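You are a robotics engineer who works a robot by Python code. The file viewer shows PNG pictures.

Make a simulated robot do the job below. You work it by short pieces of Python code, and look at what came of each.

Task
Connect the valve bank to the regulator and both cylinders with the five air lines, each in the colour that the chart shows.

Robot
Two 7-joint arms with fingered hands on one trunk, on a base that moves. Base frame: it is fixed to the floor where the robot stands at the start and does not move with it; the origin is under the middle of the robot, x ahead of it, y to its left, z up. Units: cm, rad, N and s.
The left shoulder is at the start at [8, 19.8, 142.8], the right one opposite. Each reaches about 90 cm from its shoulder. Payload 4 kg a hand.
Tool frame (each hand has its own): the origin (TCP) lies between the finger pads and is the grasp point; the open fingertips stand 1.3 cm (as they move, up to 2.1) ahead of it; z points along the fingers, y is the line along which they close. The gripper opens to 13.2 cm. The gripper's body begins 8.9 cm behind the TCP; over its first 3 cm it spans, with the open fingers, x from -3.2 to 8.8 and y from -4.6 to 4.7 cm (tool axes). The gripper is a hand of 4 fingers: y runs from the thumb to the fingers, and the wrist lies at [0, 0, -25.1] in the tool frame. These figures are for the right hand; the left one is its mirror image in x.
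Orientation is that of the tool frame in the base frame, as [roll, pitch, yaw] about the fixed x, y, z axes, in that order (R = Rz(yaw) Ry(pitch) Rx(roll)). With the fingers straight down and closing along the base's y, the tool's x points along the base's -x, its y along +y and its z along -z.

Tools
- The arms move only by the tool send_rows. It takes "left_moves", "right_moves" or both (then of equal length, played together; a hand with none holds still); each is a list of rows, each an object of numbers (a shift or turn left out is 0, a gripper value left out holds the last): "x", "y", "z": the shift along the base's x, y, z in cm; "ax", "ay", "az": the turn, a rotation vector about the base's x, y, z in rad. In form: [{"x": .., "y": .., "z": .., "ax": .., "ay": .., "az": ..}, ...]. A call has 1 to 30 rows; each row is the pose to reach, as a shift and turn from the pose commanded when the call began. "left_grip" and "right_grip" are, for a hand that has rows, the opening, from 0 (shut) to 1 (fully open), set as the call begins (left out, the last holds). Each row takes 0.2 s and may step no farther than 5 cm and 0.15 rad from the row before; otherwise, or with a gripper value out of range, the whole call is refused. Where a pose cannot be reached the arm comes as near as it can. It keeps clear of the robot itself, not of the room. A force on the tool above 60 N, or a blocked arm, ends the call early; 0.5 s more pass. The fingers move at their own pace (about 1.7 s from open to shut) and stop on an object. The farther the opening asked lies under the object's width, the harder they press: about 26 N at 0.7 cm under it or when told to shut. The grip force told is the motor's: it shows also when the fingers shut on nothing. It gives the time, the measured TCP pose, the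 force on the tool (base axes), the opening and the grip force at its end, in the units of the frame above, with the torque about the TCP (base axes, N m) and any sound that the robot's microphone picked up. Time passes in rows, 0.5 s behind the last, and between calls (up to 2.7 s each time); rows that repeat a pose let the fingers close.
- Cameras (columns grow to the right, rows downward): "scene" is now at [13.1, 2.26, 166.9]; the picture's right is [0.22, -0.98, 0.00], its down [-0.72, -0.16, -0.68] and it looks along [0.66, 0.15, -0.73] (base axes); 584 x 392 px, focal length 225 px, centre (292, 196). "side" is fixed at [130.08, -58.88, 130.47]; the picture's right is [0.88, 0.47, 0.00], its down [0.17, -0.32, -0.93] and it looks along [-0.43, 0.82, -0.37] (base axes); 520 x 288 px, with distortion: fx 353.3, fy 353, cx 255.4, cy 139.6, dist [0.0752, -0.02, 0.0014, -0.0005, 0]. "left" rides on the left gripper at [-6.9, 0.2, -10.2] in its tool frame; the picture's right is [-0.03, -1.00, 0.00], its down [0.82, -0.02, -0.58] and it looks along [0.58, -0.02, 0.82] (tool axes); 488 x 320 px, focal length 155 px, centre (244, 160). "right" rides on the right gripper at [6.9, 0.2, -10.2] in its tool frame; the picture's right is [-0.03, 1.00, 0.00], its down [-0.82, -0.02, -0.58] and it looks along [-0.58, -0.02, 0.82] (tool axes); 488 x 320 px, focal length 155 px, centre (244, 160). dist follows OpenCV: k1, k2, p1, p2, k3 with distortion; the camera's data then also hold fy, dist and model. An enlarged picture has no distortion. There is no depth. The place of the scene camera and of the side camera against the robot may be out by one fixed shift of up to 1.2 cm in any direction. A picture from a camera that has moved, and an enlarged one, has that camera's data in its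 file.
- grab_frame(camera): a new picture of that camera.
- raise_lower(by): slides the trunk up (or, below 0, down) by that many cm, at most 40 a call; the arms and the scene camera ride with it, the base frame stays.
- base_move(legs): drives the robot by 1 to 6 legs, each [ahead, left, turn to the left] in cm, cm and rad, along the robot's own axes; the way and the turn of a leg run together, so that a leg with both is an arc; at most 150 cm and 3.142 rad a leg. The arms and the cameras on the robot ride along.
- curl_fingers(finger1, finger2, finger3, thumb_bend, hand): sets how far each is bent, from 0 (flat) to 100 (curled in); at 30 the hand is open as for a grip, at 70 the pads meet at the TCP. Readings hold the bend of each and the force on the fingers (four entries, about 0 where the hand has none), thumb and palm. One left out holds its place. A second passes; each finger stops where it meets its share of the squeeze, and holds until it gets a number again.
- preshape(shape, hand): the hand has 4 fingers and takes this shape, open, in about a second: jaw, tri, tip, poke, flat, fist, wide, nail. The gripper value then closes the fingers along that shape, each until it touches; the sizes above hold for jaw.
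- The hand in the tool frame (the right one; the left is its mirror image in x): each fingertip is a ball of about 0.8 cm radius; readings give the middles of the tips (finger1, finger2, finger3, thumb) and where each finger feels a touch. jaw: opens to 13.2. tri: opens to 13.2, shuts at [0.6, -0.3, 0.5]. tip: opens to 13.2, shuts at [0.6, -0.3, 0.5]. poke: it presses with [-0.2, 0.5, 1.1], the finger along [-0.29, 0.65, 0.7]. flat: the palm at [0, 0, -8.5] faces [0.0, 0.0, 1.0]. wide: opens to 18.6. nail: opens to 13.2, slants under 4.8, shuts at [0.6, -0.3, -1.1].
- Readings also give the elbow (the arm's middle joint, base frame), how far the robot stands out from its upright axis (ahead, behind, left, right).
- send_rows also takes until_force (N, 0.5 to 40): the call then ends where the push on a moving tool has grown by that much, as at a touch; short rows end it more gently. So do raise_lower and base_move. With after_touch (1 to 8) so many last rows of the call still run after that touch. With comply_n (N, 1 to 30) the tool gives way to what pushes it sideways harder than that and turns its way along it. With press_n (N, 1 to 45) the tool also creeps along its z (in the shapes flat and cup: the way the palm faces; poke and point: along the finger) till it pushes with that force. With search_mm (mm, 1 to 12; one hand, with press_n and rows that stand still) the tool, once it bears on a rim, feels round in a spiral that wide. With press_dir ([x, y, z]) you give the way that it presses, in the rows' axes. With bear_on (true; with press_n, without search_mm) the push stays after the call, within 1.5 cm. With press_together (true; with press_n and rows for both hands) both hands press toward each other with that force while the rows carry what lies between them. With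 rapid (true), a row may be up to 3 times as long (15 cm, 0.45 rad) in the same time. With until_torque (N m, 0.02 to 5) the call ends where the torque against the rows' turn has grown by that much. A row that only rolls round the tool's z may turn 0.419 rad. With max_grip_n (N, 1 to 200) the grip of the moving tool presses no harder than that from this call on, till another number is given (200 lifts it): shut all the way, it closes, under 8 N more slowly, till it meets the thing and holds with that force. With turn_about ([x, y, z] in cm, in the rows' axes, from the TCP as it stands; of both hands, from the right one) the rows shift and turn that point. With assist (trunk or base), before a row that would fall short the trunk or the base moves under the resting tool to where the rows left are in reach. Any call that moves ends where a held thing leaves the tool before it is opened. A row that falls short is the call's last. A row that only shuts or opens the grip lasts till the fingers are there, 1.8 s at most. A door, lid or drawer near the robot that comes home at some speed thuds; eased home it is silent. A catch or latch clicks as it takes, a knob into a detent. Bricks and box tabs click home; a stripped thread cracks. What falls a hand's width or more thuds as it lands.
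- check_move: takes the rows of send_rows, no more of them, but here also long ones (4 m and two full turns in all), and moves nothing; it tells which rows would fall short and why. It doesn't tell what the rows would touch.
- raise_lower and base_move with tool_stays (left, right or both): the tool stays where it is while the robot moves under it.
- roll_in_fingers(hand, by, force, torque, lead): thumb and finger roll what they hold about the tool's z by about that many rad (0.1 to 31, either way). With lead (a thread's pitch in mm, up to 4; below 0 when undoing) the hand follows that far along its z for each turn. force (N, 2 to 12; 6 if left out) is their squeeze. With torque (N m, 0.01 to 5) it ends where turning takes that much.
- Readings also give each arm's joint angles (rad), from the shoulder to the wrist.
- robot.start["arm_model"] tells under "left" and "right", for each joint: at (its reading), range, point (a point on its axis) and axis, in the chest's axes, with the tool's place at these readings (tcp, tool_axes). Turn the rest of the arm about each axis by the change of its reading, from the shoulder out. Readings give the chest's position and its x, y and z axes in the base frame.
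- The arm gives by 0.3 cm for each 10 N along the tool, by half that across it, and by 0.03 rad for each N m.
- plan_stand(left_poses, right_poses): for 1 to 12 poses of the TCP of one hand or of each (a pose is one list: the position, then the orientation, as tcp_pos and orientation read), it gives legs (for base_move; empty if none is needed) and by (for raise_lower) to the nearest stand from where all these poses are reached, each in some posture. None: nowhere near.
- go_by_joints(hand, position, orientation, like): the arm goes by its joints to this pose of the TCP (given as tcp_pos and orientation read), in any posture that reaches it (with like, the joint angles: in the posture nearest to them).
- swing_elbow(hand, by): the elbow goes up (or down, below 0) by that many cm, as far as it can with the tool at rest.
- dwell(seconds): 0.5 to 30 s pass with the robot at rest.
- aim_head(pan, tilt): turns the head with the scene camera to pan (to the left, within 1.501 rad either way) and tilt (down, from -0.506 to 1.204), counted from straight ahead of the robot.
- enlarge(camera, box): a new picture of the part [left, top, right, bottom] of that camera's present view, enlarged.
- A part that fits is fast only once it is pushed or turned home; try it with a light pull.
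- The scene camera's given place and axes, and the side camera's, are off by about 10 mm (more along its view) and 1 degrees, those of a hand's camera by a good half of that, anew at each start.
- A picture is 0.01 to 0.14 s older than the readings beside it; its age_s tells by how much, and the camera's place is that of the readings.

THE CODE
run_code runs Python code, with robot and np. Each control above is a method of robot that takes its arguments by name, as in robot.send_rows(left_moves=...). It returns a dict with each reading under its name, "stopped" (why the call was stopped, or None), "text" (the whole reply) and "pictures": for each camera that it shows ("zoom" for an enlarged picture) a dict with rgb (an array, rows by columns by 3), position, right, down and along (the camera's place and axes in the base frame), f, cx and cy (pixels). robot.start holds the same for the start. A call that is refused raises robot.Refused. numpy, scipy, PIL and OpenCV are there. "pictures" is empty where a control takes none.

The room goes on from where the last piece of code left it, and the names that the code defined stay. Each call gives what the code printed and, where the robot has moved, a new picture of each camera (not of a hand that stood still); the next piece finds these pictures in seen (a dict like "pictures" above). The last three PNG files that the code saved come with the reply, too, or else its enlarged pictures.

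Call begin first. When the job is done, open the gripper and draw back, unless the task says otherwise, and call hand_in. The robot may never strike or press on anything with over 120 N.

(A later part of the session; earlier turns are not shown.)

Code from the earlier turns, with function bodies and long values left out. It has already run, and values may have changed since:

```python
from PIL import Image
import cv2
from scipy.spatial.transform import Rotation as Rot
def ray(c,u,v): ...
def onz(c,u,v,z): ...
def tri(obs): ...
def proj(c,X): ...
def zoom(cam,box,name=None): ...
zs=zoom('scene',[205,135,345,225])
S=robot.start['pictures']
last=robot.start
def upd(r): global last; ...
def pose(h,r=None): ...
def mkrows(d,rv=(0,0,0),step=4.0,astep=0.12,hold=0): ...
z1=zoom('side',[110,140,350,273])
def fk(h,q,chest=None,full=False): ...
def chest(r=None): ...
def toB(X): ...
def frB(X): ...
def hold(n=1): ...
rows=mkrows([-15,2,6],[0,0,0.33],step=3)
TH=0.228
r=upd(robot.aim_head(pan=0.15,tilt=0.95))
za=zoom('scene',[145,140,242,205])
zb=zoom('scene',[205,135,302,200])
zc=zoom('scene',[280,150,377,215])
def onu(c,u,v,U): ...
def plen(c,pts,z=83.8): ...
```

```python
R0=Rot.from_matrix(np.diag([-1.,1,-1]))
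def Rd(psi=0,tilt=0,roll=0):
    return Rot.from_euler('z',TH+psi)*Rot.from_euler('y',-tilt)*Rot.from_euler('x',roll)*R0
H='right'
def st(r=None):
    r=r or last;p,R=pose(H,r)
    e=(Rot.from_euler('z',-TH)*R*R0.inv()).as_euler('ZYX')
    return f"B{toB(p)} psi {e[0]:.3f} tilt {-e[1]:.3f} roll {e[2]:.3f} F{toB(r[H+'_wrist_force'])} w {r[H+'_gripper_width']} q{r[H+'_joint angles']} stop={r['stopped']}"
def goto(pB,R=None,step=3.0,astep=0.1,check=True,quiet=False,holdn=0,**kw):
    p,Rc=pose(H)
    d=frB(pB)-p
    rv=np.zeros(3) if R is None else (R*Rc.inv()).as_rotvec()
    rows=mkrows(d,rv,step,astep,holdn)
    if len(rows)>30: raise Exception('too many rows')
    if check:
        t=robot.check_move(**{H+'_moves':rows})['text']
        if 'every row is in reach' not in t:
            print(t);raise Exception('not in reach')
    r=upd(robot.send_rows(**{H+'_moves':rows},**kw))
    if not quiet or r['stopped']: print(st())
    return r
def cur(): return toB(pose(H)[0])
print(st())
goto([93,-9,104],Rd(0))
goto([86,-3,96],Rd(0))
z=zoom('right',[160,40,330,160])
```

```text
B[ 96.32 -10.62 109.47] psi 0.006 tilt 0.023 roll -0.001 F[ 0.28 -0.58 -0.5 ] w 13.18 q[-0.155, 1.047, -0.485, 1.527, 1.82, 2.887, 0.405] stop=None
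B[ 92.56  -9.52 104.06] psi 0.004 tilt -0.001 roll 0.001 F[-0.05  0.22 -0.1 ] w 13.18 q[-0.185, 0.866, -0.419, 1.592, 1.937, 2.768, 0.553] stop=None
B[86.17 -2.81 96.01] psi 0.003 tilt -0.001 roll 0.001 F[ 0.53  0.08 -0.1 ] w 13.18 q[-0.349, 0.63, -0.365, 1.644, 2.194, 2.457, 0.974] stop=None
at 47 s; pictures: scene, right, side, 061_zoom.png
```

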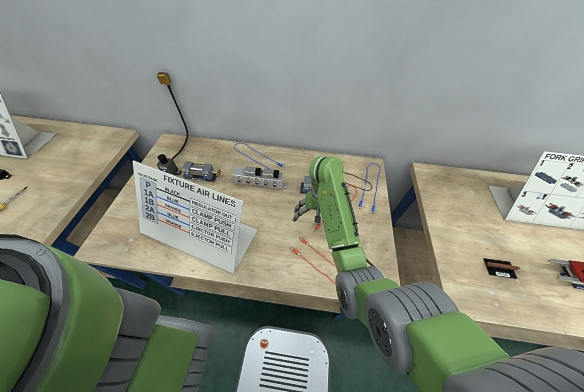

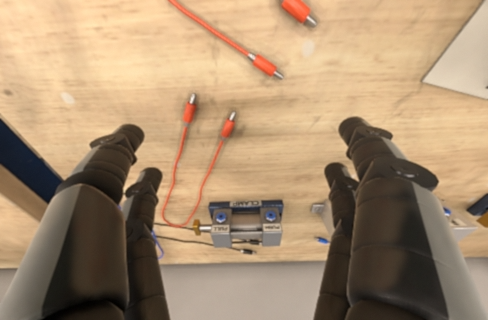

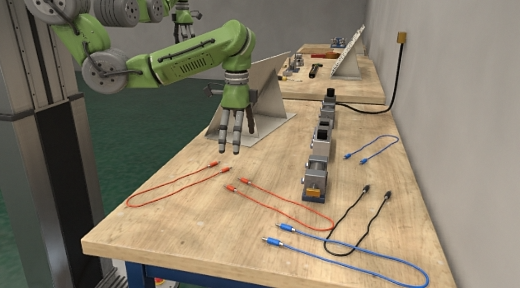

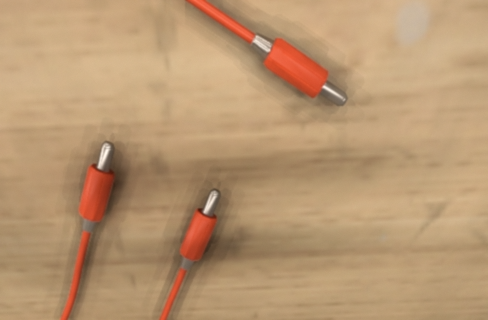

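```python
views=[]
def snap(box=None):
    if box is None: z=robot.grab_frame(camera=H)['pictures'][H]
    else: z=robot.enlarge(camera=H,box=[float(b) for b in box])['pictures']['zoom']
    z=dict(z);p,R=pose(H);z['tp']=p;z['tR']=R.as_matrix();return z
def addview():
    upd(robot.dwell(seconds=0.5))
    views.append([snap([144,40,344,171]),snap([144,130,344,261])])
addview()
for pB,psi,tilt in [([84,-3,91],0,0),([84,-3,93],0.7,0),([85,-3,94],1.4,0),([85,-3,95],2.0,0),([86,0,98],0.5,0.25),([85,-4,93],-0.6,0),([85,-2,94],-1.3,0),([85,-2,95],-2.0,0),([88,-6,97],-0.3,0.3),([80,-7,95],0,-0.1)]:
    try:
        goto(pB,Rd(psi,tilt));addview()
    except Exception as e: print('skip',e)
Image.fromarray(np.vstack([np.hstack([cv2.resize(views[min(i*4+j,len(views)-1)][0]['rgb'],(300,197)) for j in range(4)]) for i in range(3)])).save('v.png')
print({a:b for a,b in views[0][0].items() if a!='rgb'})
```

```text
B[84.07 -3.09 91.07] psi -0.007 tilt -0.001 roll -0.006 F[-0.19  0.97 -0.7 ] w 13.18 q[-0.363, 0.541, -0.367, 1.618, 2.33, 2.25, 1.138] stop=None
B[83.82 -2.87 92.82] psi 0.707 tilt 0.004 roll 0.004 F[-0.02 -0.1  -0.2 ] w 13.18 q[-0.363, 0.536, -0.351, 1.669, 2.276, 2.346, 0.365] stop=None
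B[85.1  -3.   94.08] psi 1.397 tilt -0.002 roll -0.001 F[0.55 0.18 0.4 ] w 13.18 q[-0.356, 0.574, -0.344, 1.642, 2.241, 2.386, -0.365] stop=None
B[84.93 -3.13 95.12] psi 2.006 tilt 0.001 roll 0.011 F[ 0.26 -1.09  0.6 ] w 13.18 q[-0.353, 0.581, -0.339, 1.658, 2.194, 2.454, -1.025] stop=None
B[86.02  0.23 97.91] psi 0.502 tilt 0.251 roll -0.006 F[-0.18  0.55  0.5 ] w 13.18 q[-0.398, 0.412, -0.213, 1.827, 2.375, 2.218, 0.695] stop=None
B[85.01 -4.15 92.78] psi -0.600 tilt 0.001 roll -0.002 F[-0.57  0.65  0.1 ] w 13.18 q[-0.335, 0.497, -0.23, 1.578, 2.276, 2.335, 1.644] stop=None
B[85.12 -1.98 94.2 ] psi -1.300 tilt 0.007 roll -0.004 F[-0.19  0.97  0.2 ] w 13.18 q[-0.377, 0.513, -0.197, 1.555, 2.234, 2.391, 2.349] stop=None
B[84.84 -1.92 94.97] psi -1.991 tilt -0.003 roll -0.001 F[ 0.37 -0.19 -0.4 ] w 13.18 q[-0.377, 0.496, -0.169, 1.573, 2.21, 2.433, 3.011] stop=None
B[88.03 -6.04 96.87] psi -0.295 tilt 0.297 roll 0.005 F[0.58 0.28 0.6 ] w 13.18 q[-0.365, 0.321, -0.065, 1.726, 2.206, 2.164, 1.428] stop=None
B[80.07 -7.07 95.1 ] psi -0.000 tilt -0.097 roll -0.003 F[ 0.7  -0.06  0.  ] w 13.18 q[-0.288, 0.276, 0.042, 1.63, 1.948, 2.786, 0.654] stop=None
{'position': array([ 77.67,  15.39, 106.18]), 'right': array([-0.2 ,  0.98,  0.01]), 'down': array([0.8 , 0.16, 0.58]), 'along': array([ 0.56,  0.12, -0.82]), 'f': 377.4, 'cx': 244.0, 'cy': 293.0, 'age_s': 0.019, 'tp': array([84.58, 16.81, 96.09]), 'tR': array([[-0.97, -0.23, -0.  ],
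       [-0.23,  0.97,  0.  ],
       [ 0.  ,  0.  , -1.  ]])}
at 74 s; pictures: scene, right, side, v.png
```

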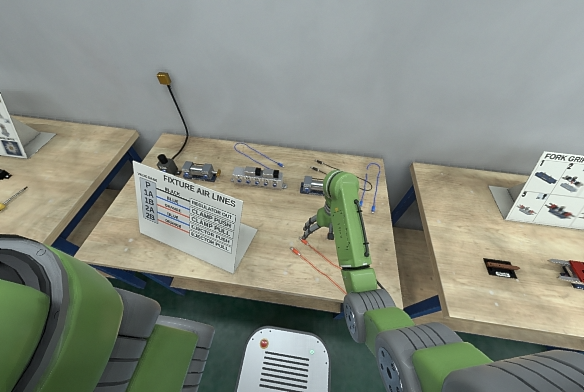

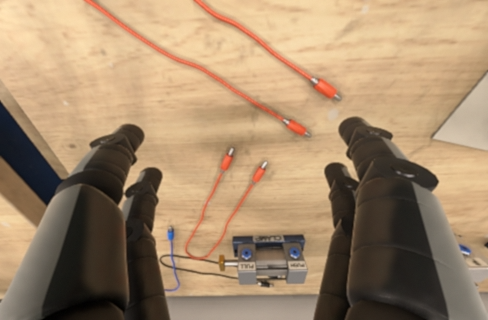

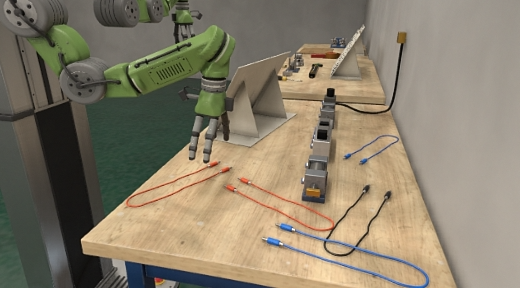

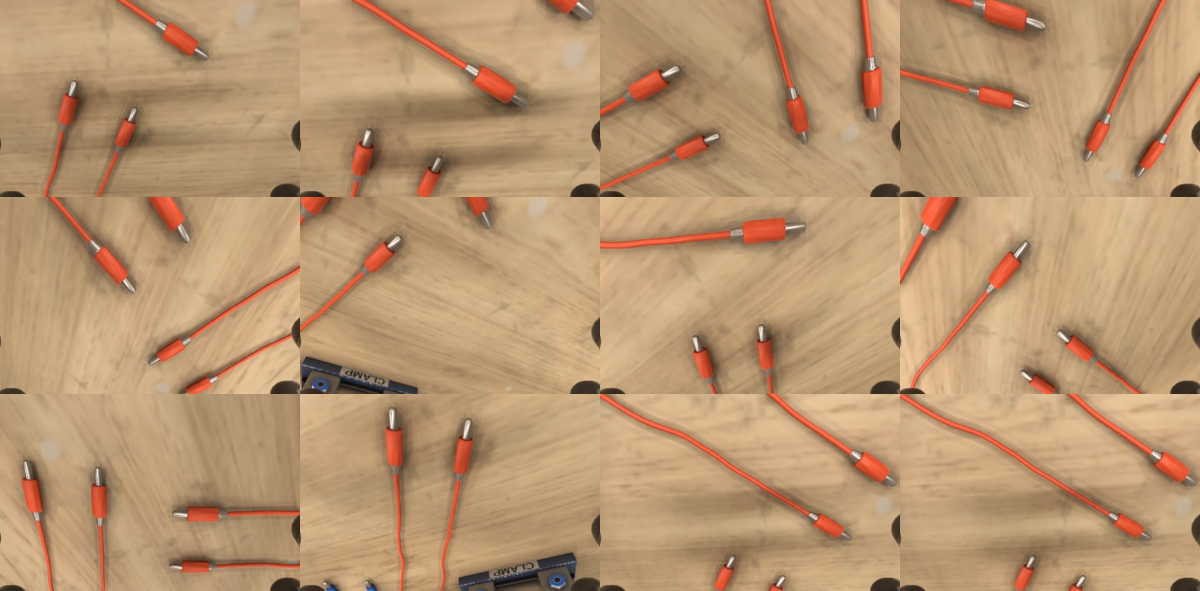

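```python
from scipy.optimize import least_squares
from scipy import ndimage as ndi
def camR(c): return np.column_stack([c['right'],c['down'],c['along']])
ms=[];
for v in views:
    c=v[0];ms.append(np.r_[c['tR'].T@(c['position']-c['tp']),Rot.from_matrix(c['tR'].T@camR(c)).as_rotvec()])
ms=np.array(ms);print(np.round(ms,4).tolist())
mt0=ms[:,:3].mean(0);mR0=Rot.from_rotvec(ms[:,3:]).mean().as_matrix()
def omask(im):
    im=im.astype(int);return (im[...,0]-im[...,1]>75)&(im[...,0]>120)
def blobs(c,maskf=omask,zz=84.1):
    m=maskf(c['rgb']).astype(np.uint8)
    m=ndi.binary_fill_holes(m).astype(np.uint8)
    k=int(c['f']*0.75/20)|1
    m=cv2.morphologyEx(m,cv2.MORPH_OPEN,cv2.getStructuringElement(cv2.MORPH_ELLIPSE,(k,k)))
    n,lab,stt,cen=cv2.connectedComponentsWithStats(m)
    out=[]
    for i in range(1,n):
        x,y,w,h,a=stt[i]
        if x<3 or y<3 or x+w>m.shape[1]-3 or y+h>m.shape[0]-3 or a<150: continue
        out.append((cen[i]+0.5,a))
    return out
obs=[];pts=[]
for vi,v in enumerate(views):
    for c in v:
        for uv,a in blobs(c):
            X=onz(c,*uv,84.1)
            for j,P in enumerate(pts):
                if np.linalg.norm(P-X)<2.2: break
            else: pts.append(X);j=len(pts)-1
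            obs.append((vi,c,j,uv));print(vi,j,toB(X),a)
print(len(pts))
```

```text
[[7.0617, 0.223, -10.0824, -0.4791, -0.4883, 1.5431], [6.9319, 0.1534, -10.0641, -0.4785, -0.4903, 1.5401], [6.8552, 0.0439, -10.2706, -0.48, -0.489, 1.5441], [6.8701, 0.366, -10.0865, -0.4783, -0.4888, 1.5405], [6.9225, 0.0873, -10.1435, -0.4753, -0.4886, 1.542], [6.8659, 0.1441, -10.0942, -0.4801, -0.487, 1.5407], [6.9444, 0.2281, -10.1804, -0.4799, -0.4911, 1.5395], [6.863, 0.0726, -10.1916, -0.4762, -0.4893, 1.5423], [6.8865, 0.214, -10.0132, -0.4786, -0.4897, 1.5415], [6.9403, 0.1509, -10.051, -0.4775, -0.4885, 1.5406], [6.7638, 0.1024, -10.1731, -0.4747, -0.4875, 1.5409]]
0 0 [80.72 -0.02 84.1 ] 1616
0 1 [ 86.35 -10.59  84.1 ] 942
0 2 [88.84 -5.27 84.1 ] 775
1 0 [81.15  0.07 84.1 ] 2190
1 1 [ 86.95 -10.83  84.1 ] 1134
1 1 [ 86.95 -10.82  84.1 ] 1137
1 2 [89.61 -5.38 84.1 ] 953
2 3 [76.14  3.25 84.1 ] 1744
2 1 [ 87.03 -10.66  84.1 ] 1702
2 0 [81.31  0.19 84.1 ] 1344
2 2 [89.64 -5.27 84.1 ] 1104
2 2 [89.63 -5.27 84.1 ] 1109
3 2 [89.12 -5.12 84.1 ] 1465
3 0 [80.97  0.21 84.1 ] 1046
3 3 [75.86  3.24 84.1 ] 928
3 3 [75.84  3.21 84.1 ] 927
4 2 [89.27 -5.03 84.1 ] 1566
4 0 [81.12  0.29 84.1 ] 811
4 0 [81.12  0.28 84.1 ] 821
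4 3 [76.03  3.34 84.1 ] 593
5 2 [88.92 -5.59 84.1 ] 1175
6 0 [80.8   0.12 84.1 ] 2441
6 2 [89.12 -5.25 84.1 ] 920
6 1 [ 86.5  -10.62  84.1 ] 903
6 2 [89.13 -5.26 84.1 ] 901
6 1 [ 86.5  -10.61  84.1 ] 900
7 0 [80.66 -0.06 84.1 ] 1585
7 2 [88.91 -5.33 84.1 ] 903
7 2 [88.91 -5.32 84.1 ] 876
7 1 [ 86.34 -10.72  84.1 ] 604
8 3 [75.72  3.16 84.1 ] 1277
8 0 [80.78  0.15 84.1 ] 1137
8 2 [88.93 -5.03 84.1 ] 1041
8 1 [ 86.34 -10.32  84.1 ] 656
8 1 [ 86.33 -10.34  84.1 ] 694
9 1 [ 85.92 -10.12  84.1 ] 1399
9 2 [88.45 -4.88 84.1 ] 1235
10 3 [76.47  3.4  84.1 ] 1476
10 0 [81.56  0.43 84.1 ] 970
10 1 [ 87.21 -10.28  84.1 ] 675
10 2 [89.72 -4.98 84.1 ] 633
4
at 74 s; pictures: none, as the robot has not moved
```

```python
def toolpose(c,w=0.5):
    # tool pose, mean of the TCP reading and of the picture's camera place
    R2=camR(c)@mR0.T; R2=Rot.from_matrix(R2)
    R=Rot.concatenate([Rot.from_matrix(c['tR']),R2]).mean(weights=[1-w,w]).as_matrix()
    p2=c['position']-R@mt0
    return (1-w)*c['tp']+w*p2,R
def fitit(w,usef=False):
    tps=[toolpose(c,w) for vi,c,j,uv in obs]
    def res(x):
        mt=mt0+x[:3];mR=mR0@Rot.from_rotvec(x[3:6]).as_matrix();P=x[7:].reshape(-1,3);out=[]
        for (vi,c,j,uv),(p,R) in zip(obs,tps):
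            d=(R@mR).T@(P[j]-(p+R@mt));fs=1+(x[6] if usef else 0)
            out+=list((np.array([c['cx'],c['cy']])+fs*c['f']*d[:2]/d[2]-uv)*d[2]/c['f'])
        return np.r_[out,x[6]*0.01]
    s=least_squares(res,np.r_[np.zeros(7),np.array(pts).ravel()],loss='soft_l1',f_scale=0.1)
    print(w,usef,np.round(s.x[:7],4).tolist(),'rms',np.sqrt(np.mean(s.fun**2)));print(np.array([toB(p) for p in s.x[7:].reshape(-1,3)]))
    return s
for w in [0,0.5,1]: s=fitit(w)
fitit(0.5,True);
print(views[0][0]['tp'],views[0][1]['tp'],views[0][0]['position'],views[0][1]['position'])
```

```text
0 False [-0.7564, 0.0735, 1.2636, 0.0057, 0.0034, 0.0053, 0.0] rms 0.05491375834561163
[[81.32 -0.12 84.89]
 [86.36 -9.69 84.81]
 [88.72 -4.92 84.75]
 [76.72  2.66 84.81]]
0.5 False [-0.7097, 0.1337, 1.3397, 0.0005, 0.0024, -0.0014, -0.0] rms 0.03950386879818483
[[81.32 -0.15 84.97]
 [86.4  -9.65 84.9 ]
 [88.69 -4.88 84.9 ]
 [76.75  2.54 84.94]]
1 False [-0.597, 0.1896, 1.4637, -0.0079, 0.0024, -0.0091, -0.0] rms 0.056973470263767104
[[81.31 -0.18 84.97]
 [86.44 -9.6  84.95]
 [88.68 -4.84 84.97]
 [76.75  2.44 84.99]]
0.5 True [-0.6447, 0.1297, 1.2325, 0.0009, 0.0027, -0.0014, 0.007] rms 0.03941298588733453
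[[81.32 -0.15 84.96]
 [86.4  -9.65 84.9 ]
 [88.69 -4.88 84.9 ]
 [76.74  2.55 84.93]]
[84.58 16.81 96.09] [84.58 16.81 96.09] [ 77.67  15.39 106.18] [ 77.67  15.39 106.18]
at 74 s; pictures: none, as the robot has not moved
```

```python
s=fitit(0.5);mt=mt0+s.x[:3];mR=mR0@Rot.from_rotvec(s.x[3:6]).as_matrix()
goto([91,4,90],Rd(0),right_grip=0.15)
upd(robot.send_rows(right_moves=hold(4)))
print(last['right_fingertips'])
zf=snap([194,100,294,200])
r=goto([91,4,84],Rd(0),step=0.4,until_force=3)
print(r['text'])
r=upd(robot.dwell(seconds=1));print(st(),r['right_fingertips'],r['right_mean force'])
zt=snap([194,100,294,200])
goto([91,4,90],Rd(0))
def projT(c,Xt,mt_,mR_):
    d=mR_.T@(np.array(Xt)-mt_);return np.array([c['cx'],c['cy']])+c['f']*d[:2]/d[2],c['f']/d[2]
im=zf['rgb'].copy()
for t in last['right_fingertips']:
    for (a,b,col) in [(mt0,mR0,(255,0,0)),(mt,mR,(0,255,0))]:
        uv,sc_=projT(zf,t,a,b);cv2.circle(im,(int(uv[0]),int(uv[1])),int(0.8*sc_),col,1)
Image.fromarray(cv2.resize(im,None,fx=2,fy=2)).save('a.png')
```

```text
0.5 False [-0.7097, 0.1337, 1.3397, 0.0005, 0.0024, -0.0014, -0.0] rms 0.03950386879818483
[[81.32 -0.15 84.97]
 [86.4  -9.65 84.9 ]
 [88.69 -4.88 84.9 ]
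 [76.75  2.54 84.94]]
B[90.76  4.2  89.88] psi -0.004 tilt -0.006 roll 0.002 F[ 0.1  -0.02  1.1 ] w 4.83 q[-0.438, 0.799, -0.209, 0.953, 2.55, 1.873, 1.421] stop=None
[[1.78, 1.68, 0.54], [-1.79, 1.65, 0.53], [-1.73, -1.7, 0.46], [1.87, -1.79, 0.49]]
B[91.01  4.14 85.62] psi 0.007 tilt -0.002 roll 0.002 F[ 0.76 -0.28 -0.3 ] w 1.97 q[-0.436, 0.904, -0.258, 0.681, 2.677, 1.583, 1.538] stop=stopped in row 14 (right hand): the force on the tool changed by as much as was asked; the commanded pose now lies on the row's line, as far along as the tool got
time_s: 80.5
left_tcp_pos: [25.59, 71.89, 110.72]
left_orientation: [-3.141, -0.003, -2.076]
left_wrist_force: [0.2, -0.6, 0.4]
left_torque: [-0.01, 0.01, -0.03]
left_gripper_width: 3.98
left_gripper_force: 0.1
left_shape: jaw
left_bend: [58.0, 58.0, 58.0, 58.0]
left_finger forces: [0.1, 0.0, 0.0, 0.0, 0.1, 0.0]
left_fingertips: [[-1.78, 2.69, 0.48], [1.79, 2.74, 0.52], [1.78, -2.71, 0.54], [-1.79, -2.8, 0.52]]
left_joint angles: [1.567, -0.131, 1.503, 0.621, 1.108, -2.653, 1.943]
left_elbow: [32.23, 43.26, 127.25]
right_tcp_pos: [87.72, 24.6, 85.62]
right_orientation: [3.14, -0.002, -2.907]
right_wrist_force: [0.8, -0.1, -0.3]
right_torque: [0.02, -0.02, 0.0]
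right_gripper_width: 1.97
right_gripper_force: 0.1
right_shape: jaw
right_bend: [64.0, 64.0, 64.0, 64.0]
right_finger forces: [0.0, 0.0, 0.0, 0.0, 0.1, 0.0]
right_fingertips: [[1.79, 1.89, 0.53], [-1.79, 1.81, 0.45], [-1.81, -1.82, 0.39], [1.87, -1.79, 0.49]]
right_joint angles: [-0.436, 0.904, -0.258, 0.681, 2.677, 1.583, 1.538]
right_elbow: [65.25, 6.6, 121.83]
right joints allow a turn about the tool's z of: [1.396, -4.538]
trunk travel left (down, up): [-84.3, -0.3]
robot x, y, heading: [32.21, 7.62, 0.234]
stands out: [62.2, 27.5, 72.1, 28.5]
chest position: [32.38, 7.89, 143.28]
chest axes: [[0.9728, 0.2316, -0.0021], [-0.2316, 0.9728, -0.0019], [0.0016, 0.0023, 1.0]]
head pan, tilt: [0.15, 0.948]
stops so far: 2
stopped in row 14 (right hand): the force on the tool changed by as much as was asked; the commanded pose now lies on the row's line, as far along as the tool got
B[90.98  4.08 85.8 ] psi 0.007 tilt -0.002 roll 0.002 F[ 0.1  -0.02 -0.2 ] w 1.97 q[-0.436, 0.897, -0.257, 0.695, 2.672, 1.593, 1.532] stop=None [[1.79, 1.89, 0.53], [-1.79, 1.81, 0.45], [-1.81, -1.82, 0.39], [1.87, -1.79, 0.49]] [0.18, -0.23, -0.06]
B[90.96  3.99 89.71] psi -0.004 tilt 0.003 roll -0.006 F[ 0.59 -0.55 -0.3 ] w 1.97 q[-0.438, 0.792, -0.194, 0.939, 2.546, 1.861, 1.428] stop=None
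at 82 s; pictures: scene, right, side, a.png
```

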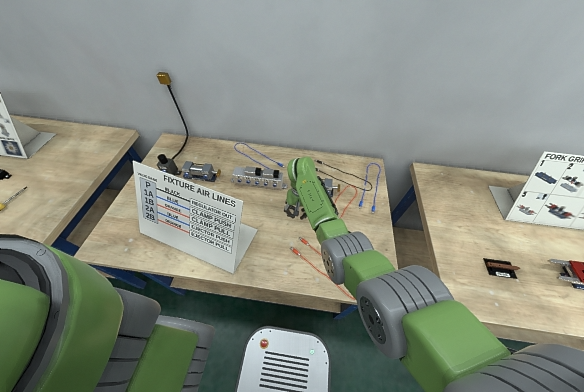

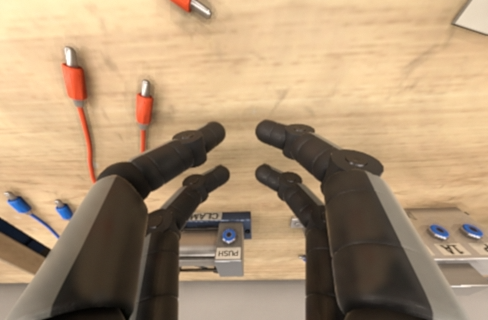

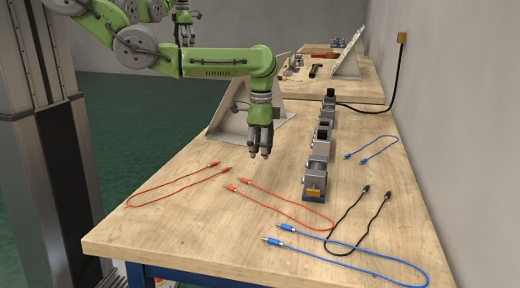

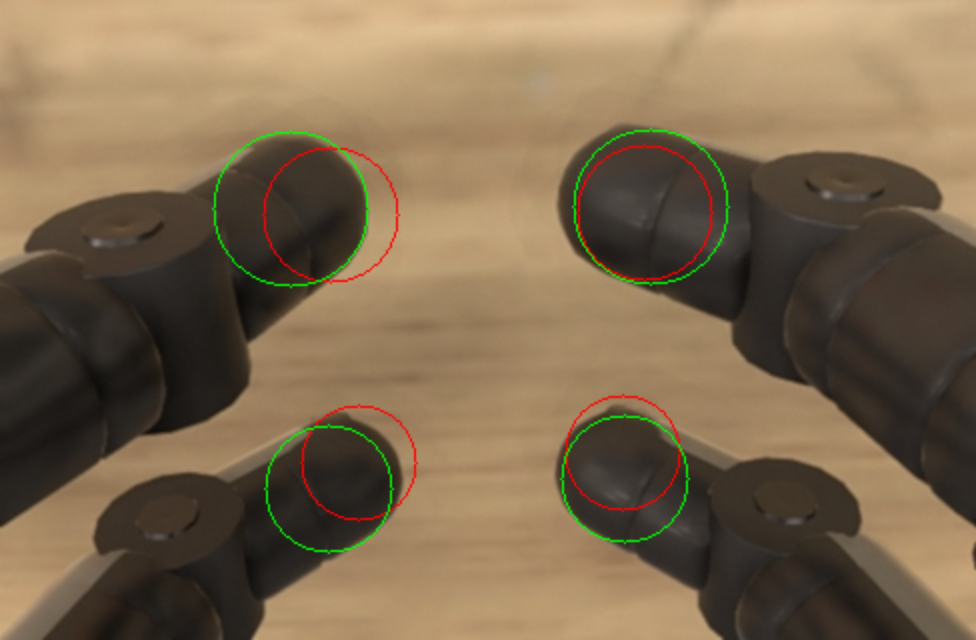

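```python
ZT=84.3
def cal(c):
    p,R=toolpose(c);Rc=R@mR;d=dict(c)
    d.update(position=p+R@mt,right=Rc[:,0],down=Rc[:,1],along=Rc[:,2],Tp=p,TR=R);return d
def csnap(box=None): return cal(snap(box))
def projN(c,X):
    d=X-c['position'];z=d@c['along']
    return c['cx']+c['f']*(d@c['right'])/z,c['cy']+c.get('fy',c['f'])*(d@c['down'])/z
Rz=lambda a:Rot.from_euler('z',a).as_matrix()
def ortho(c,cen,half,z,ppc=60,grid=1.0):
    # picture up = +u, picture left = +v
    n=int(2*half*ppc);i,j=np.mgrid[0:n,0:n]
    U=cen[0]+half-(i+0.5)/ppc;V=cen[1]+half-(j+0.5)/ppc
    X=np.stack([U,V,np.full_like(U,z)],-1)@Rz(TH).T
    x,y=projN(c,X)
    im=cv2.remap(c['rgb'],(x-0.5).astype(np.float32),(y-0.5).astype(np.float32),cv2.INTER_CUBIC)
    if grid:
        im=im.copy()
        for g in np.arange(np.ceil((cen[0]-half)/grid)*grid,cen[0]+half,grid):
            yy=int((cen[0]+half-g)*ppc);im[yy:yy+1,::3]=(255,255,255);cv2.putText(im,f'{g:g}',(2,yy-2),0,0.4,(0,0,0),1)
        for g in np.arange(np.ceil((cen[1]-half)/grid)*grid,cen[1]+half,grid):
            xx=int((cen[1]+half-g)*ppc);im[::3,xx:xx+1]=(255,255,255);cv2.putText(im,f'{g:g}',(xx+2,12),0,0.4,(0,0,0),1)
    return im
def save(im,n='a.png'): Image.fromarray(im).save(n)
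save(np.hstack([ortho(cal(views[6][0]),[81.3,-0.2],3.5,84.92,80),ortho(cal(views[4][0]),[88.7,-4.9],3.5,84.92,80)]))
```

```text
at 82 s; pictures: a.png
```

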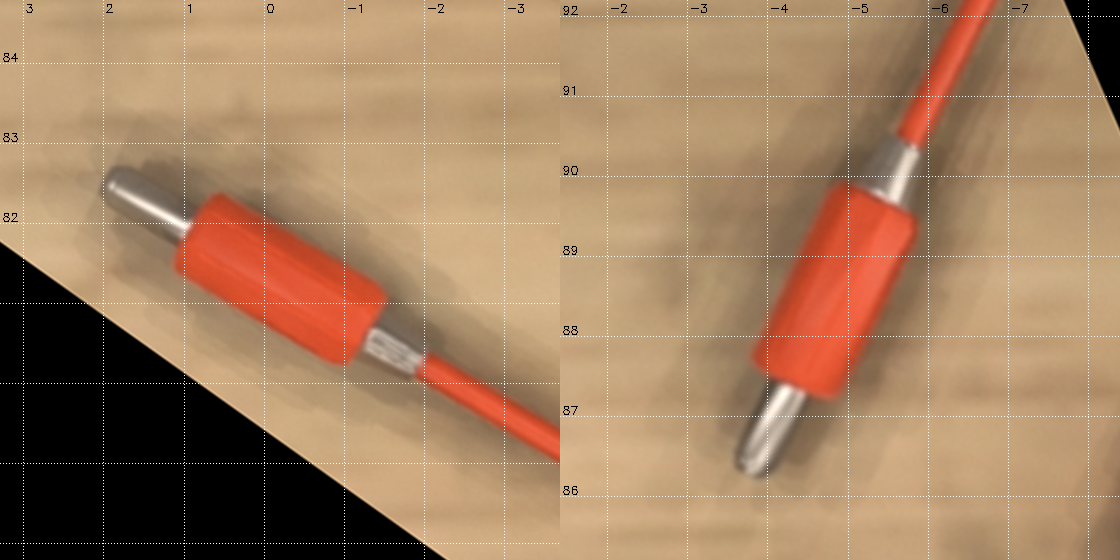

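```python
def zat(XB,half=25,camraw=None):
    # enlarged, calibrated hand picture around a bench point
    c=cal(snap());u,v=projN(c,frB(XB));hw=half*488/320
    u=np.clip(u,hw,488-hw);v=np.clip(v,half,320-half)
    return csnap([u-hw,v-half,u+hw,v+half])
PV={}
def lookports(names,est):
    upd(robot.dwell(seconds=0.5))
    for n in names: PV.setdefault(n,[]).append(zat(est[n],27))
est={'CPUSH':[104.3,3.5,88.8],'CPULL':[104.3,-5.5,88.8]}
goto([95,-1,90],Rd(0),right_grip=1.0);upd(robot.send_rows(right_moves=hold(5)))
lookports(['CPUSH','CPULL'],est)
save(np.hstack([PV['CPUSH'][-1]['rgb'],PV['CPULL'][-1]['rgb']])[::-1,::-1])
```

```text
B[95.06 -1.06 90.1 ] psi -0.003 tilt -0.003 roll 0.001 F[-0.1   0.43  0.2 ] w 9.24 q[-0.325, 0.92, -0.216, 0.744, 2.611, 1.742, 1.367] stop=None
at 85 s; pictures: scene, right, side, a.png
```

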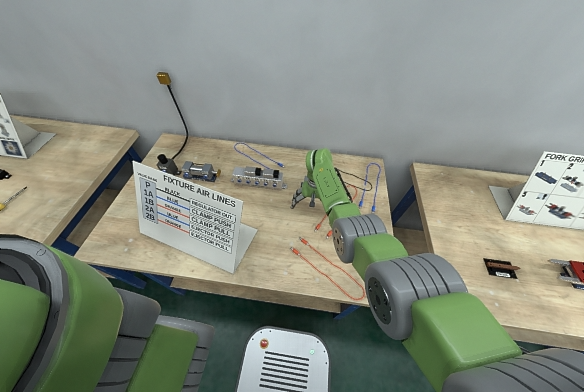

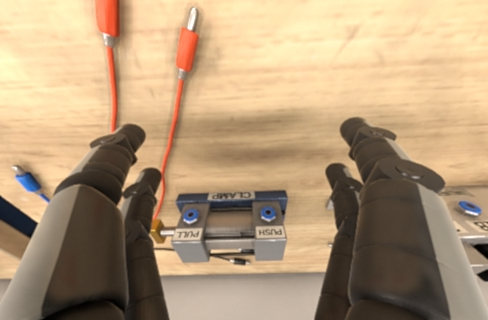

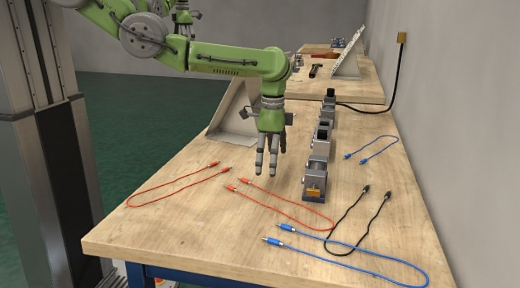

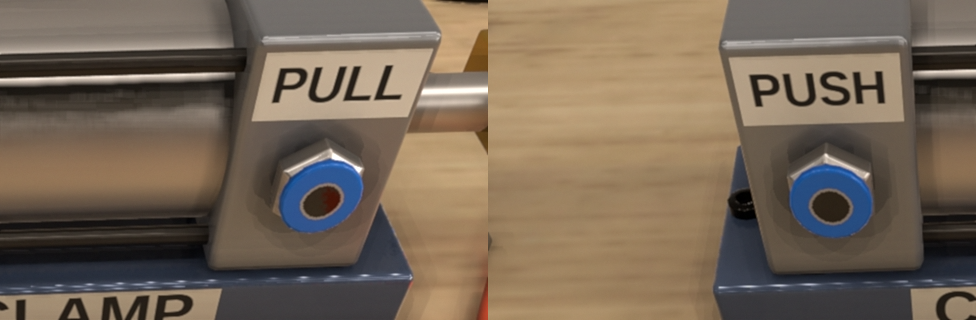

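```python
def bmask(im):
    im=im.astype(int);return (im[...,2]-im[...,0]>55)&(im[...,2]>95)
def portpx(c,XB):
    m=bmask(c['rgb']);m=ndi.binary_closing(m,iterations=2)
    hole=ndi.binary_fill_holes(m)&~m
    lab,n=ndi.label(hole);u0,v0=projN(c,frB(XB));best=None
    for i in range(1,n+1):
        a=(lab==i)
        if a.sum()<80: continue
        y,x=ndi.center_of_mass(a);d=np.hypot(x-u0,y-v0)
        if best is None or d<best[0]: best=(d,x+0.5,y+0.5)
    if best is None: return None
    dist=(frB(XB)-c['position'])@c['along']
    if best[0]/c['f']*dist>1.9: return None
    return best[1:]
def solveport(n):
    ob=[]
    for c in PV[n]:
        p=portpx(c,est[n])
        if p is not None: ob.append((c,*p))
    X,e=tri(ob);est[n]=toB(X);print(n,est[n],len(ob),e);return est[n]
for pB,psi in [([98.5,-1,88],0),([97,4,89],0.0),([97,-6,89],0),([99,-1,96],0),([90,-1,88],0)]:
    goto(pB,Rd(psi));lookports(['CPUSH','CPULL'],est)
solveport('CPUSH');solveport('CPULL')
```

```text
right hand would fall short: row 1, 2 (row 1: the arm is stretched; short by 0.7 cm and 0.0 rad; the last pose is in reach with the trunk moved by -10.0 cm; with assist the robot looks for a place from which the rows are in reach)
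right fingertips at the last pose, as now bent (base frame): [[92.8, 28.1, 87.6], [96.3, 28.9, 87.6], [99.7, 14.5, 87.5], [96.2, 13.8, 87.4]]
Traceback (most recent call last):
  File "code21", line 23, in <module>
    goto(pB,Rd(psi));lookports(['CPUSH','CPULL'],est)
    ~~~~^^^^^^^^^^^^
  File "code14", line 18, in goto
    print(t);raise Exception('not in reach')
             ^^^^^^^^^^^^^^^^^^^^^^^^^^^^^^^
Exception: not in reach
at 85 s; pictures: scene, side
```

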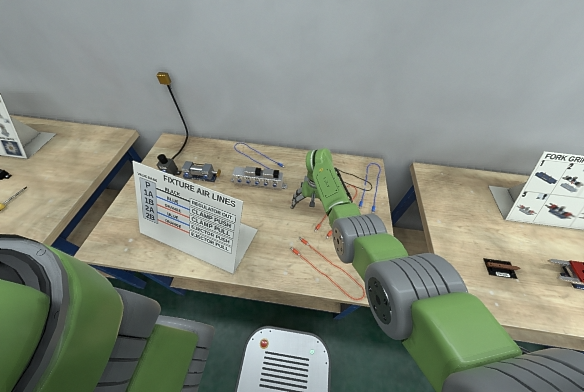

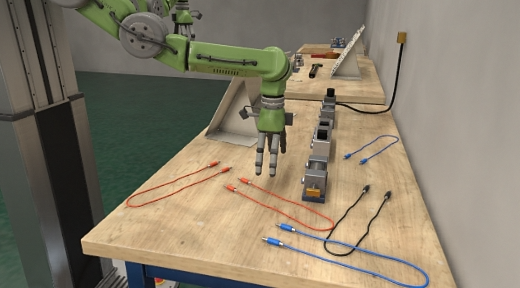

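```python
goto([90,-1,96],Rd(0))
zb_=zoom('scene',[180,260,400,392])
zl=zoom('left',[230,0,420,200])
lf=robot.grab_frame(camera='left')['pictures']['left']
print(toB(last['robot x, y, heading']))
```

```text
B[90.06 -0.86 95.84] psi 0.007 tilt 0.002 roll 0.002 F[0.65 0.57 0.  ] w 13.14 q[-0.358, 0.614, -0.054, 1.255, 2.318, 2.278, 1.103] stop=None
[33.1   0.14  0.23]
at 86 s; pictures: scene, right, side, 141_zoom.png, 142_zoom.png
```

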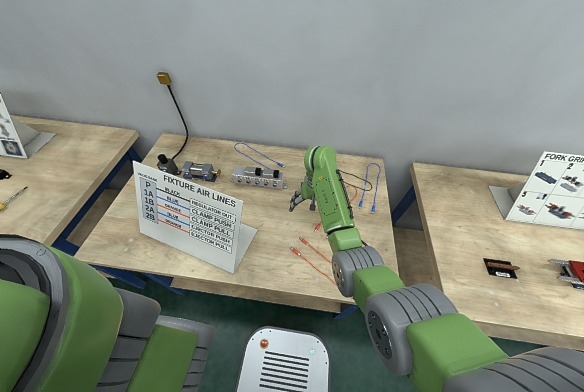

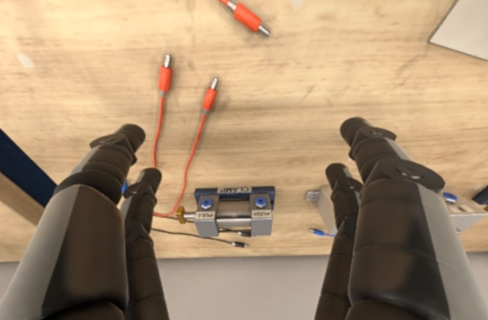

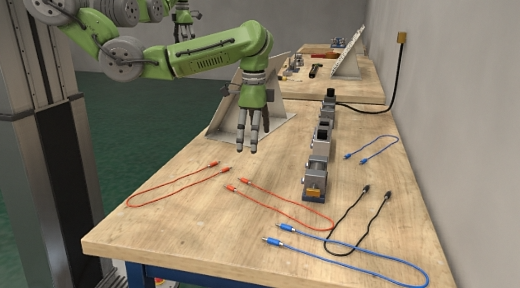

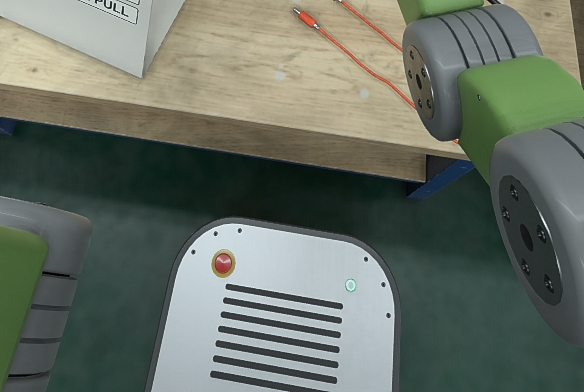

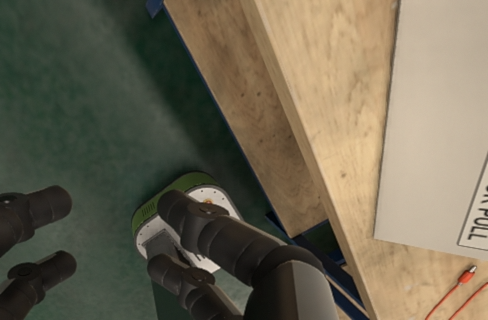

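```python
X,e=tri([(S['scene'],324.1,283.3),(zb_,425,181)]);print('shelf corner',toB(X),e)
X2,e=tri([(S['scene'],324.1,283.3),(zb_,425,181),(zl,289,238)]);print('shelf corner',toB(X2),e)
print('leg foot',toB(onz(zb_,413,198,0)),toB(onz(zb_,10,135,0)))
for zz in [22,27,30]:
    print(zz,'base front',toB(onz(zb_,290,225,zz)),'shelf',toB(onz(zb_,290,159,zz)),'sides',toB(onz(zb_,150,380,zz)),toB(onz(zb_,398,380,zz)))
print('table edge',toB(onz(zb_,290,131,ZT)),toB(onz(zb_,10,86,ZT)))
```

```text
shelf corner [ 69.76 -22.12  23.28] [0.25 0.25]
shelf corner [ 67.31 -21.05  30.45] [0.45 1.22 0.87]
leg foot [ 69.57 -23.5    0.  ] [67.82 80.76  0.  ]
22 base front [57.32  5.   22.  ] shelf [69.76  7.05 22.  ] sides [28.92 26.52 22.  ] [ 36.03 -18.72  22.  ]
27 base front [56.9   4.89 27.  ] shelf [68.9   6.87 27.  ] sides [29.48 25.66 27.  ] [ 36.34 -18.01  27.  ]
30 base front [56.64  4.82 30.  ] shelf [68.39  6.76 30.  ] sides [29.81 25.14 30.  ] [ 36.53 -17.59  30.  ]
table edge [62.35  5.3  84.3 ] [62.08 43.36 84.3 ]
at 86 s; pictures: none, as the robot has not moved
```

```python
def baseB():
    x,y,h=last['robot x, y, heading'];b=toB([x,y,0]);return np.array([b[0],b[1],h-TH])
def drive(u,v,h=0.0,**kw):
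    b=baseB();d=np.array([u-b[0],v-b[1]]);c,s_=np.cos(b[2]),np.sin(b[2])
    r=upd(robot.base_move(legs=[[float(c*d[0]+s_*d[1]),float(-s_*d[0]+c*d[1]),float(h-b[2])]],**kw))
    print('base',baseB(),r['stopped'],st());return r
goto([86,-12,97],Rd(0))
drive(39.8,14)
for pB,psi in [([98.5,-1,88],0),([97,4,89],0.0),([97,-6,89],0),([99,-1,96],0),([90,-1,88],0)]:
    goto(pB,Rd(psi));lookports(['CPUSH','CPULL'],est)
solveport('CPUSH');solveport('CPULL')
```

```text
B[ 86.19 -11.97  97.14] psi -0.004 tilt -0.002 roll 0.001 F[0.04 0.61 0.1 ] w 13.14 q[-0.162, 0.337, 0.101, 1.532, 2.087, 2.59, 0.686] stop=None
base [39.58 13.81  0.  ] None B[92.93  2.21 97.1 ] psi -0.003 tilt -0.003 roll -0.004 F[0.09 0.39 0.  ] w 13.14 q[-0.164, 0.34, 0.101, 1.529, 2.086, 2.59, 0.686] stop=None
B[98.55 -1.34 88.28] psi -0.003 tilt -0.003 roll -0.002 F[ 0.41  0.01 -0.1 ] w 13.14 q[-0.082, 0.586, -0.12, 1.143, 2.498, 1.969, 1.016] stop=None
B[96.95  4.3  89.04] psi 0.006 tilt 0.006 roll -0.001 F[-0.2  -0.88  0.3 ] w 13.14 q[-0.195, 0.532, -0.091, 1.215, 2.466, 2.023, 1.091] stop=None
B[96.85 -5.99 88.82] psi -0.002 tilt -0.006 roll 0.004 F[-0.08  0.53  0.  ] w 13.14 q[0.014, 0.49, -0.065, 1.239, 2.456, 2.054, 0.873] stop=None
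B[99.19 -0.95 95.79] psi -0.002 tilt 0.005 roll 0.001 F[ 0.91 -0.93 -0.3 ] w 13.14 q[-0.086, 0.545, 0.026, 1.26, 2.302, 2.302, 0.824] stop=None
B[90.04 -0.93 88.36] psi -0.002 tilt -0.002 roll -0.001 F[-0.31 -0.03  0.7 ] w 13.14 q[-0.108, 0.236, 0.012, 1.504, 2.375, 2.183, 0.918] stop=None
CPUSH [ 64.75   9.6  116.97] 1 [0.]
CPULL [104.17  -7.13  87.95] 5 [0.05 0.06 0.03 0.06 0.06]
at 99 s; pictures: scene, right, left, side, 175_zoom.png, 180_zoom.png, 182_zoom.png
```

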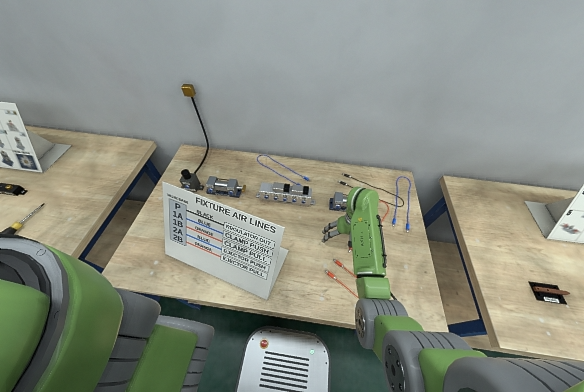

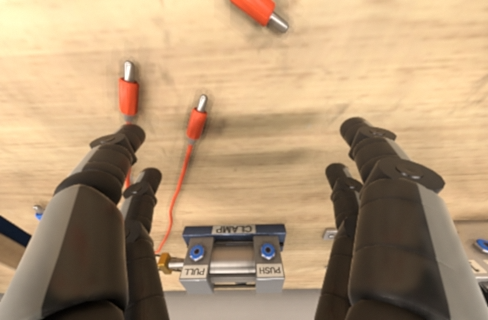

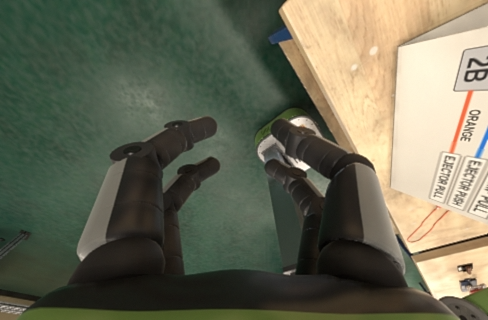

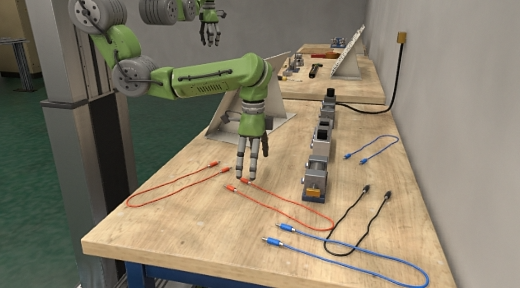

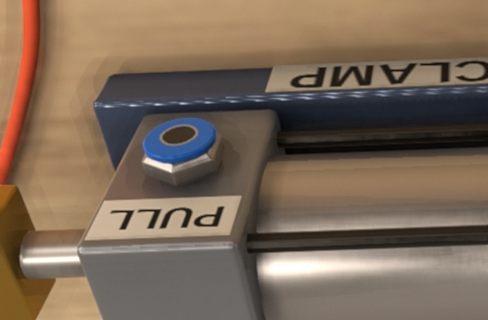

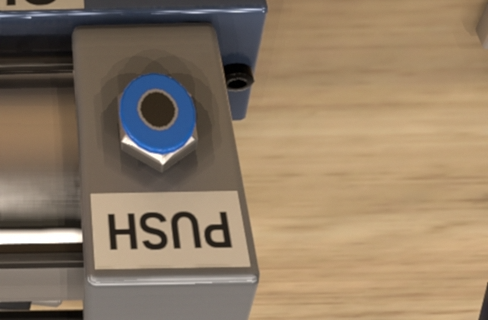

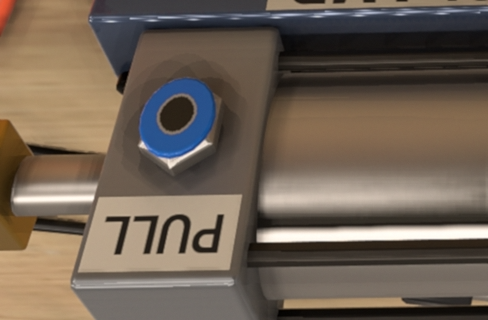

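```python
est['CPUSH']=[104.2,1.7,87.95];solveport('CPUSH')
est['CPULL']=[104.2,-7.1,87.95];solveport('CPULL')
ZP=ZT+0.6
def tcp_for(plugB,psi,z):
    # TCP place so that the front fingertip pair (tool x=-1.8) is over the point
    return np.array([plugB[0]-1.8*np.cos(psi),plugB[1]-1.8*np.sin(psi),z])
pl=np.array([88.69,-4.88]);psi=np.arctan2(1.75,-4.0)
print(psi)
goto([90,-4,93],Rd(0),right_grip=0.25)
goto(tcp_for(pl,psi,92),Rd(1.4))
goto(tcp_for(pl,psi,89),Rd(psi))
upd(robot.dwell(seconds=0.5))
c=zat([pl[0],pl[1],ZP],50)
save(ortho(c,pl,3.5,ZP,80))
```

```text
CPUSH [104.1    1.81  87.88] 6 [0.05 0.06 0.08 0.05 0.03 0.05]
CPULL [104.17  -7.13  87.95] 5 [0.05 0.06 0.03 0.06 0.06]
2.729182211992406
B[89.75 -4.32 92.83] psi -0.000 tilt -0.000 roll 0.002 F[ 0.12  0.07 -0.3 ] w 9.69 q[-0.03, 0.192, 0.112, 1.587, 2.218, 2.421, 0.682] stop=None
B[90.54 -5.31 92.16] psi 1.405 tilt -0.001 roll -0.002 F[0.  0.  0.3] w 3.29 q[-0.002, 0.154, 0.223, 1.47, 2.276, 2.339, -0.691] stop=None
B[90.13 -5.69 88.97] psi 2.731 tilt 0.006 roll 0.001 F[ 0.85  0.11 -0.2 ] w 3.29 q[0.005, 0.108, 0.284, 1.365, 2.368, 2.196, -1.934] stop=None
at 107 s; pictures: scene, right, side, a.png
```

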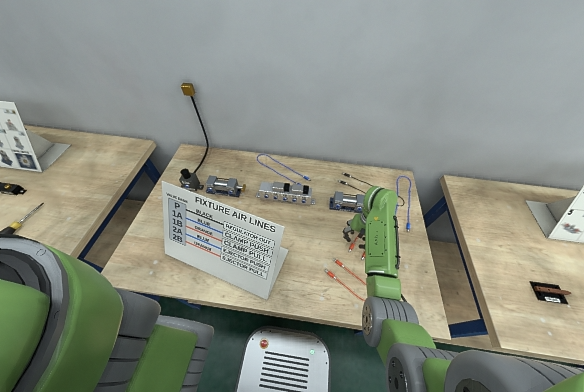

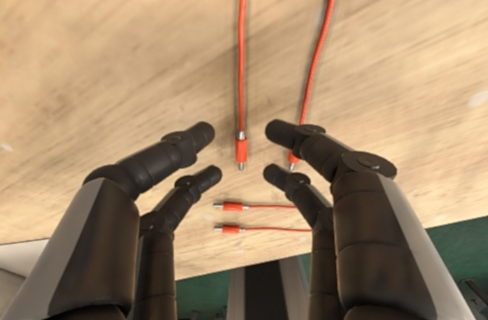

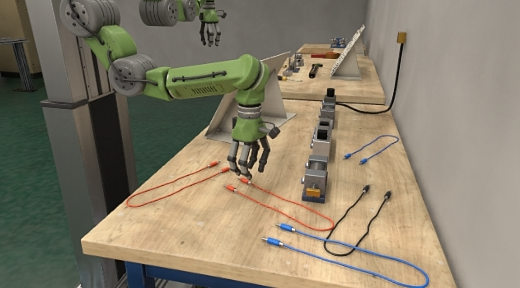

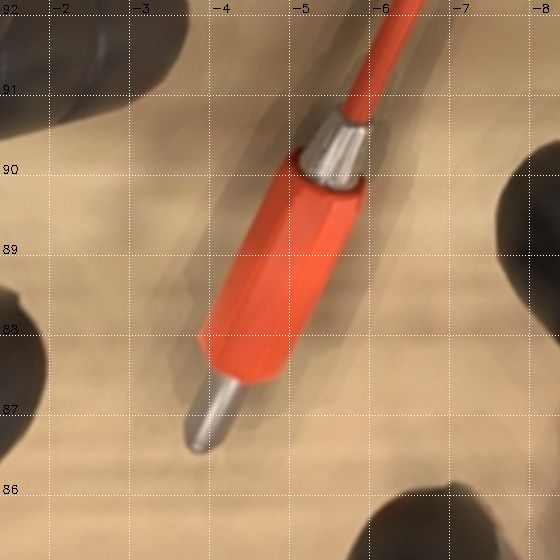

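```python
def plugfrom(tip,back):
    tip=np.array(tip,float);back=np.array(back,float);d=(tip-back)/np.linalg.norm(tip-back)
    return (tip+back)/2-0.25*d,np.arctan2(d[1],d[0])
pl,psi=plugfrom((86.52,-3.83),(90.68,-5.87));print(pl,psi)
def fing(r=None):
    r=r or last
    return f"tips{r[H+'_fingertips']} ff{r[H+'_finger forces']} gf {r[H+'_gripper_force']} w {r[H+'_gripper_width']}"
goto(tcp_for(pl,psi,86.6),Rd(psi),right_grip=0.19,step=1)
goto(tcp_for(pl,psi,85.3),Rd(psi),step=0.2,until_force=2)
upd(robot.dwell(seconds=0.5));print(st(),fing())
c=csnap([194,110,294,200]);save(cv2.resize(c['rgb'],None,fx=1.6,fy=1.6))
```

```text
[88.82 -4.96] 2.6856668988302497
B[90.34 -5.8  86.77] psi 2.685 tilt -0.005 roll -0.002 F[-0.33  0.79 -0.1 ] w 2.48 q[0.007, 0.131, 0.23, 1.333, 2.435, 2.084, -1.82] stop=None
B[90.66 -5.77 85.46] psi 2.685 tilt -0.003 roll -0.000 F[-0.32  0.38  1.4 ] w 2.53 q[0.007, 0.157, 0.199, 1.293, 2.47, 2.019, -1.785] stop=stopped in row 8 (right hand): the force on the tool changed by as much as was asked; the commanded pose now lies on the row's line, as far along as the tool got
B[90.67 -5.76 85.45] psi 2.685 tilt -0.005 roll -0.000 F[0.26 0.25 0.9 ] w 2.57 q[0.007, 0.155, 0.199, 1.293, 2.47, 2.019, -1.785] stop=None tips[[1.8, 2.15, 0.54], [-1.78, 2.06, 0.51], [-1.76, -1.97, 0.53], [1.79, -2.13, 0.52]] ff[0.3, 0.6, 0.3, 0.0, 0.1, 0.0] gf 0.1 w 2.57
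at 112 s; pictures: scene, right, side, a.png
```

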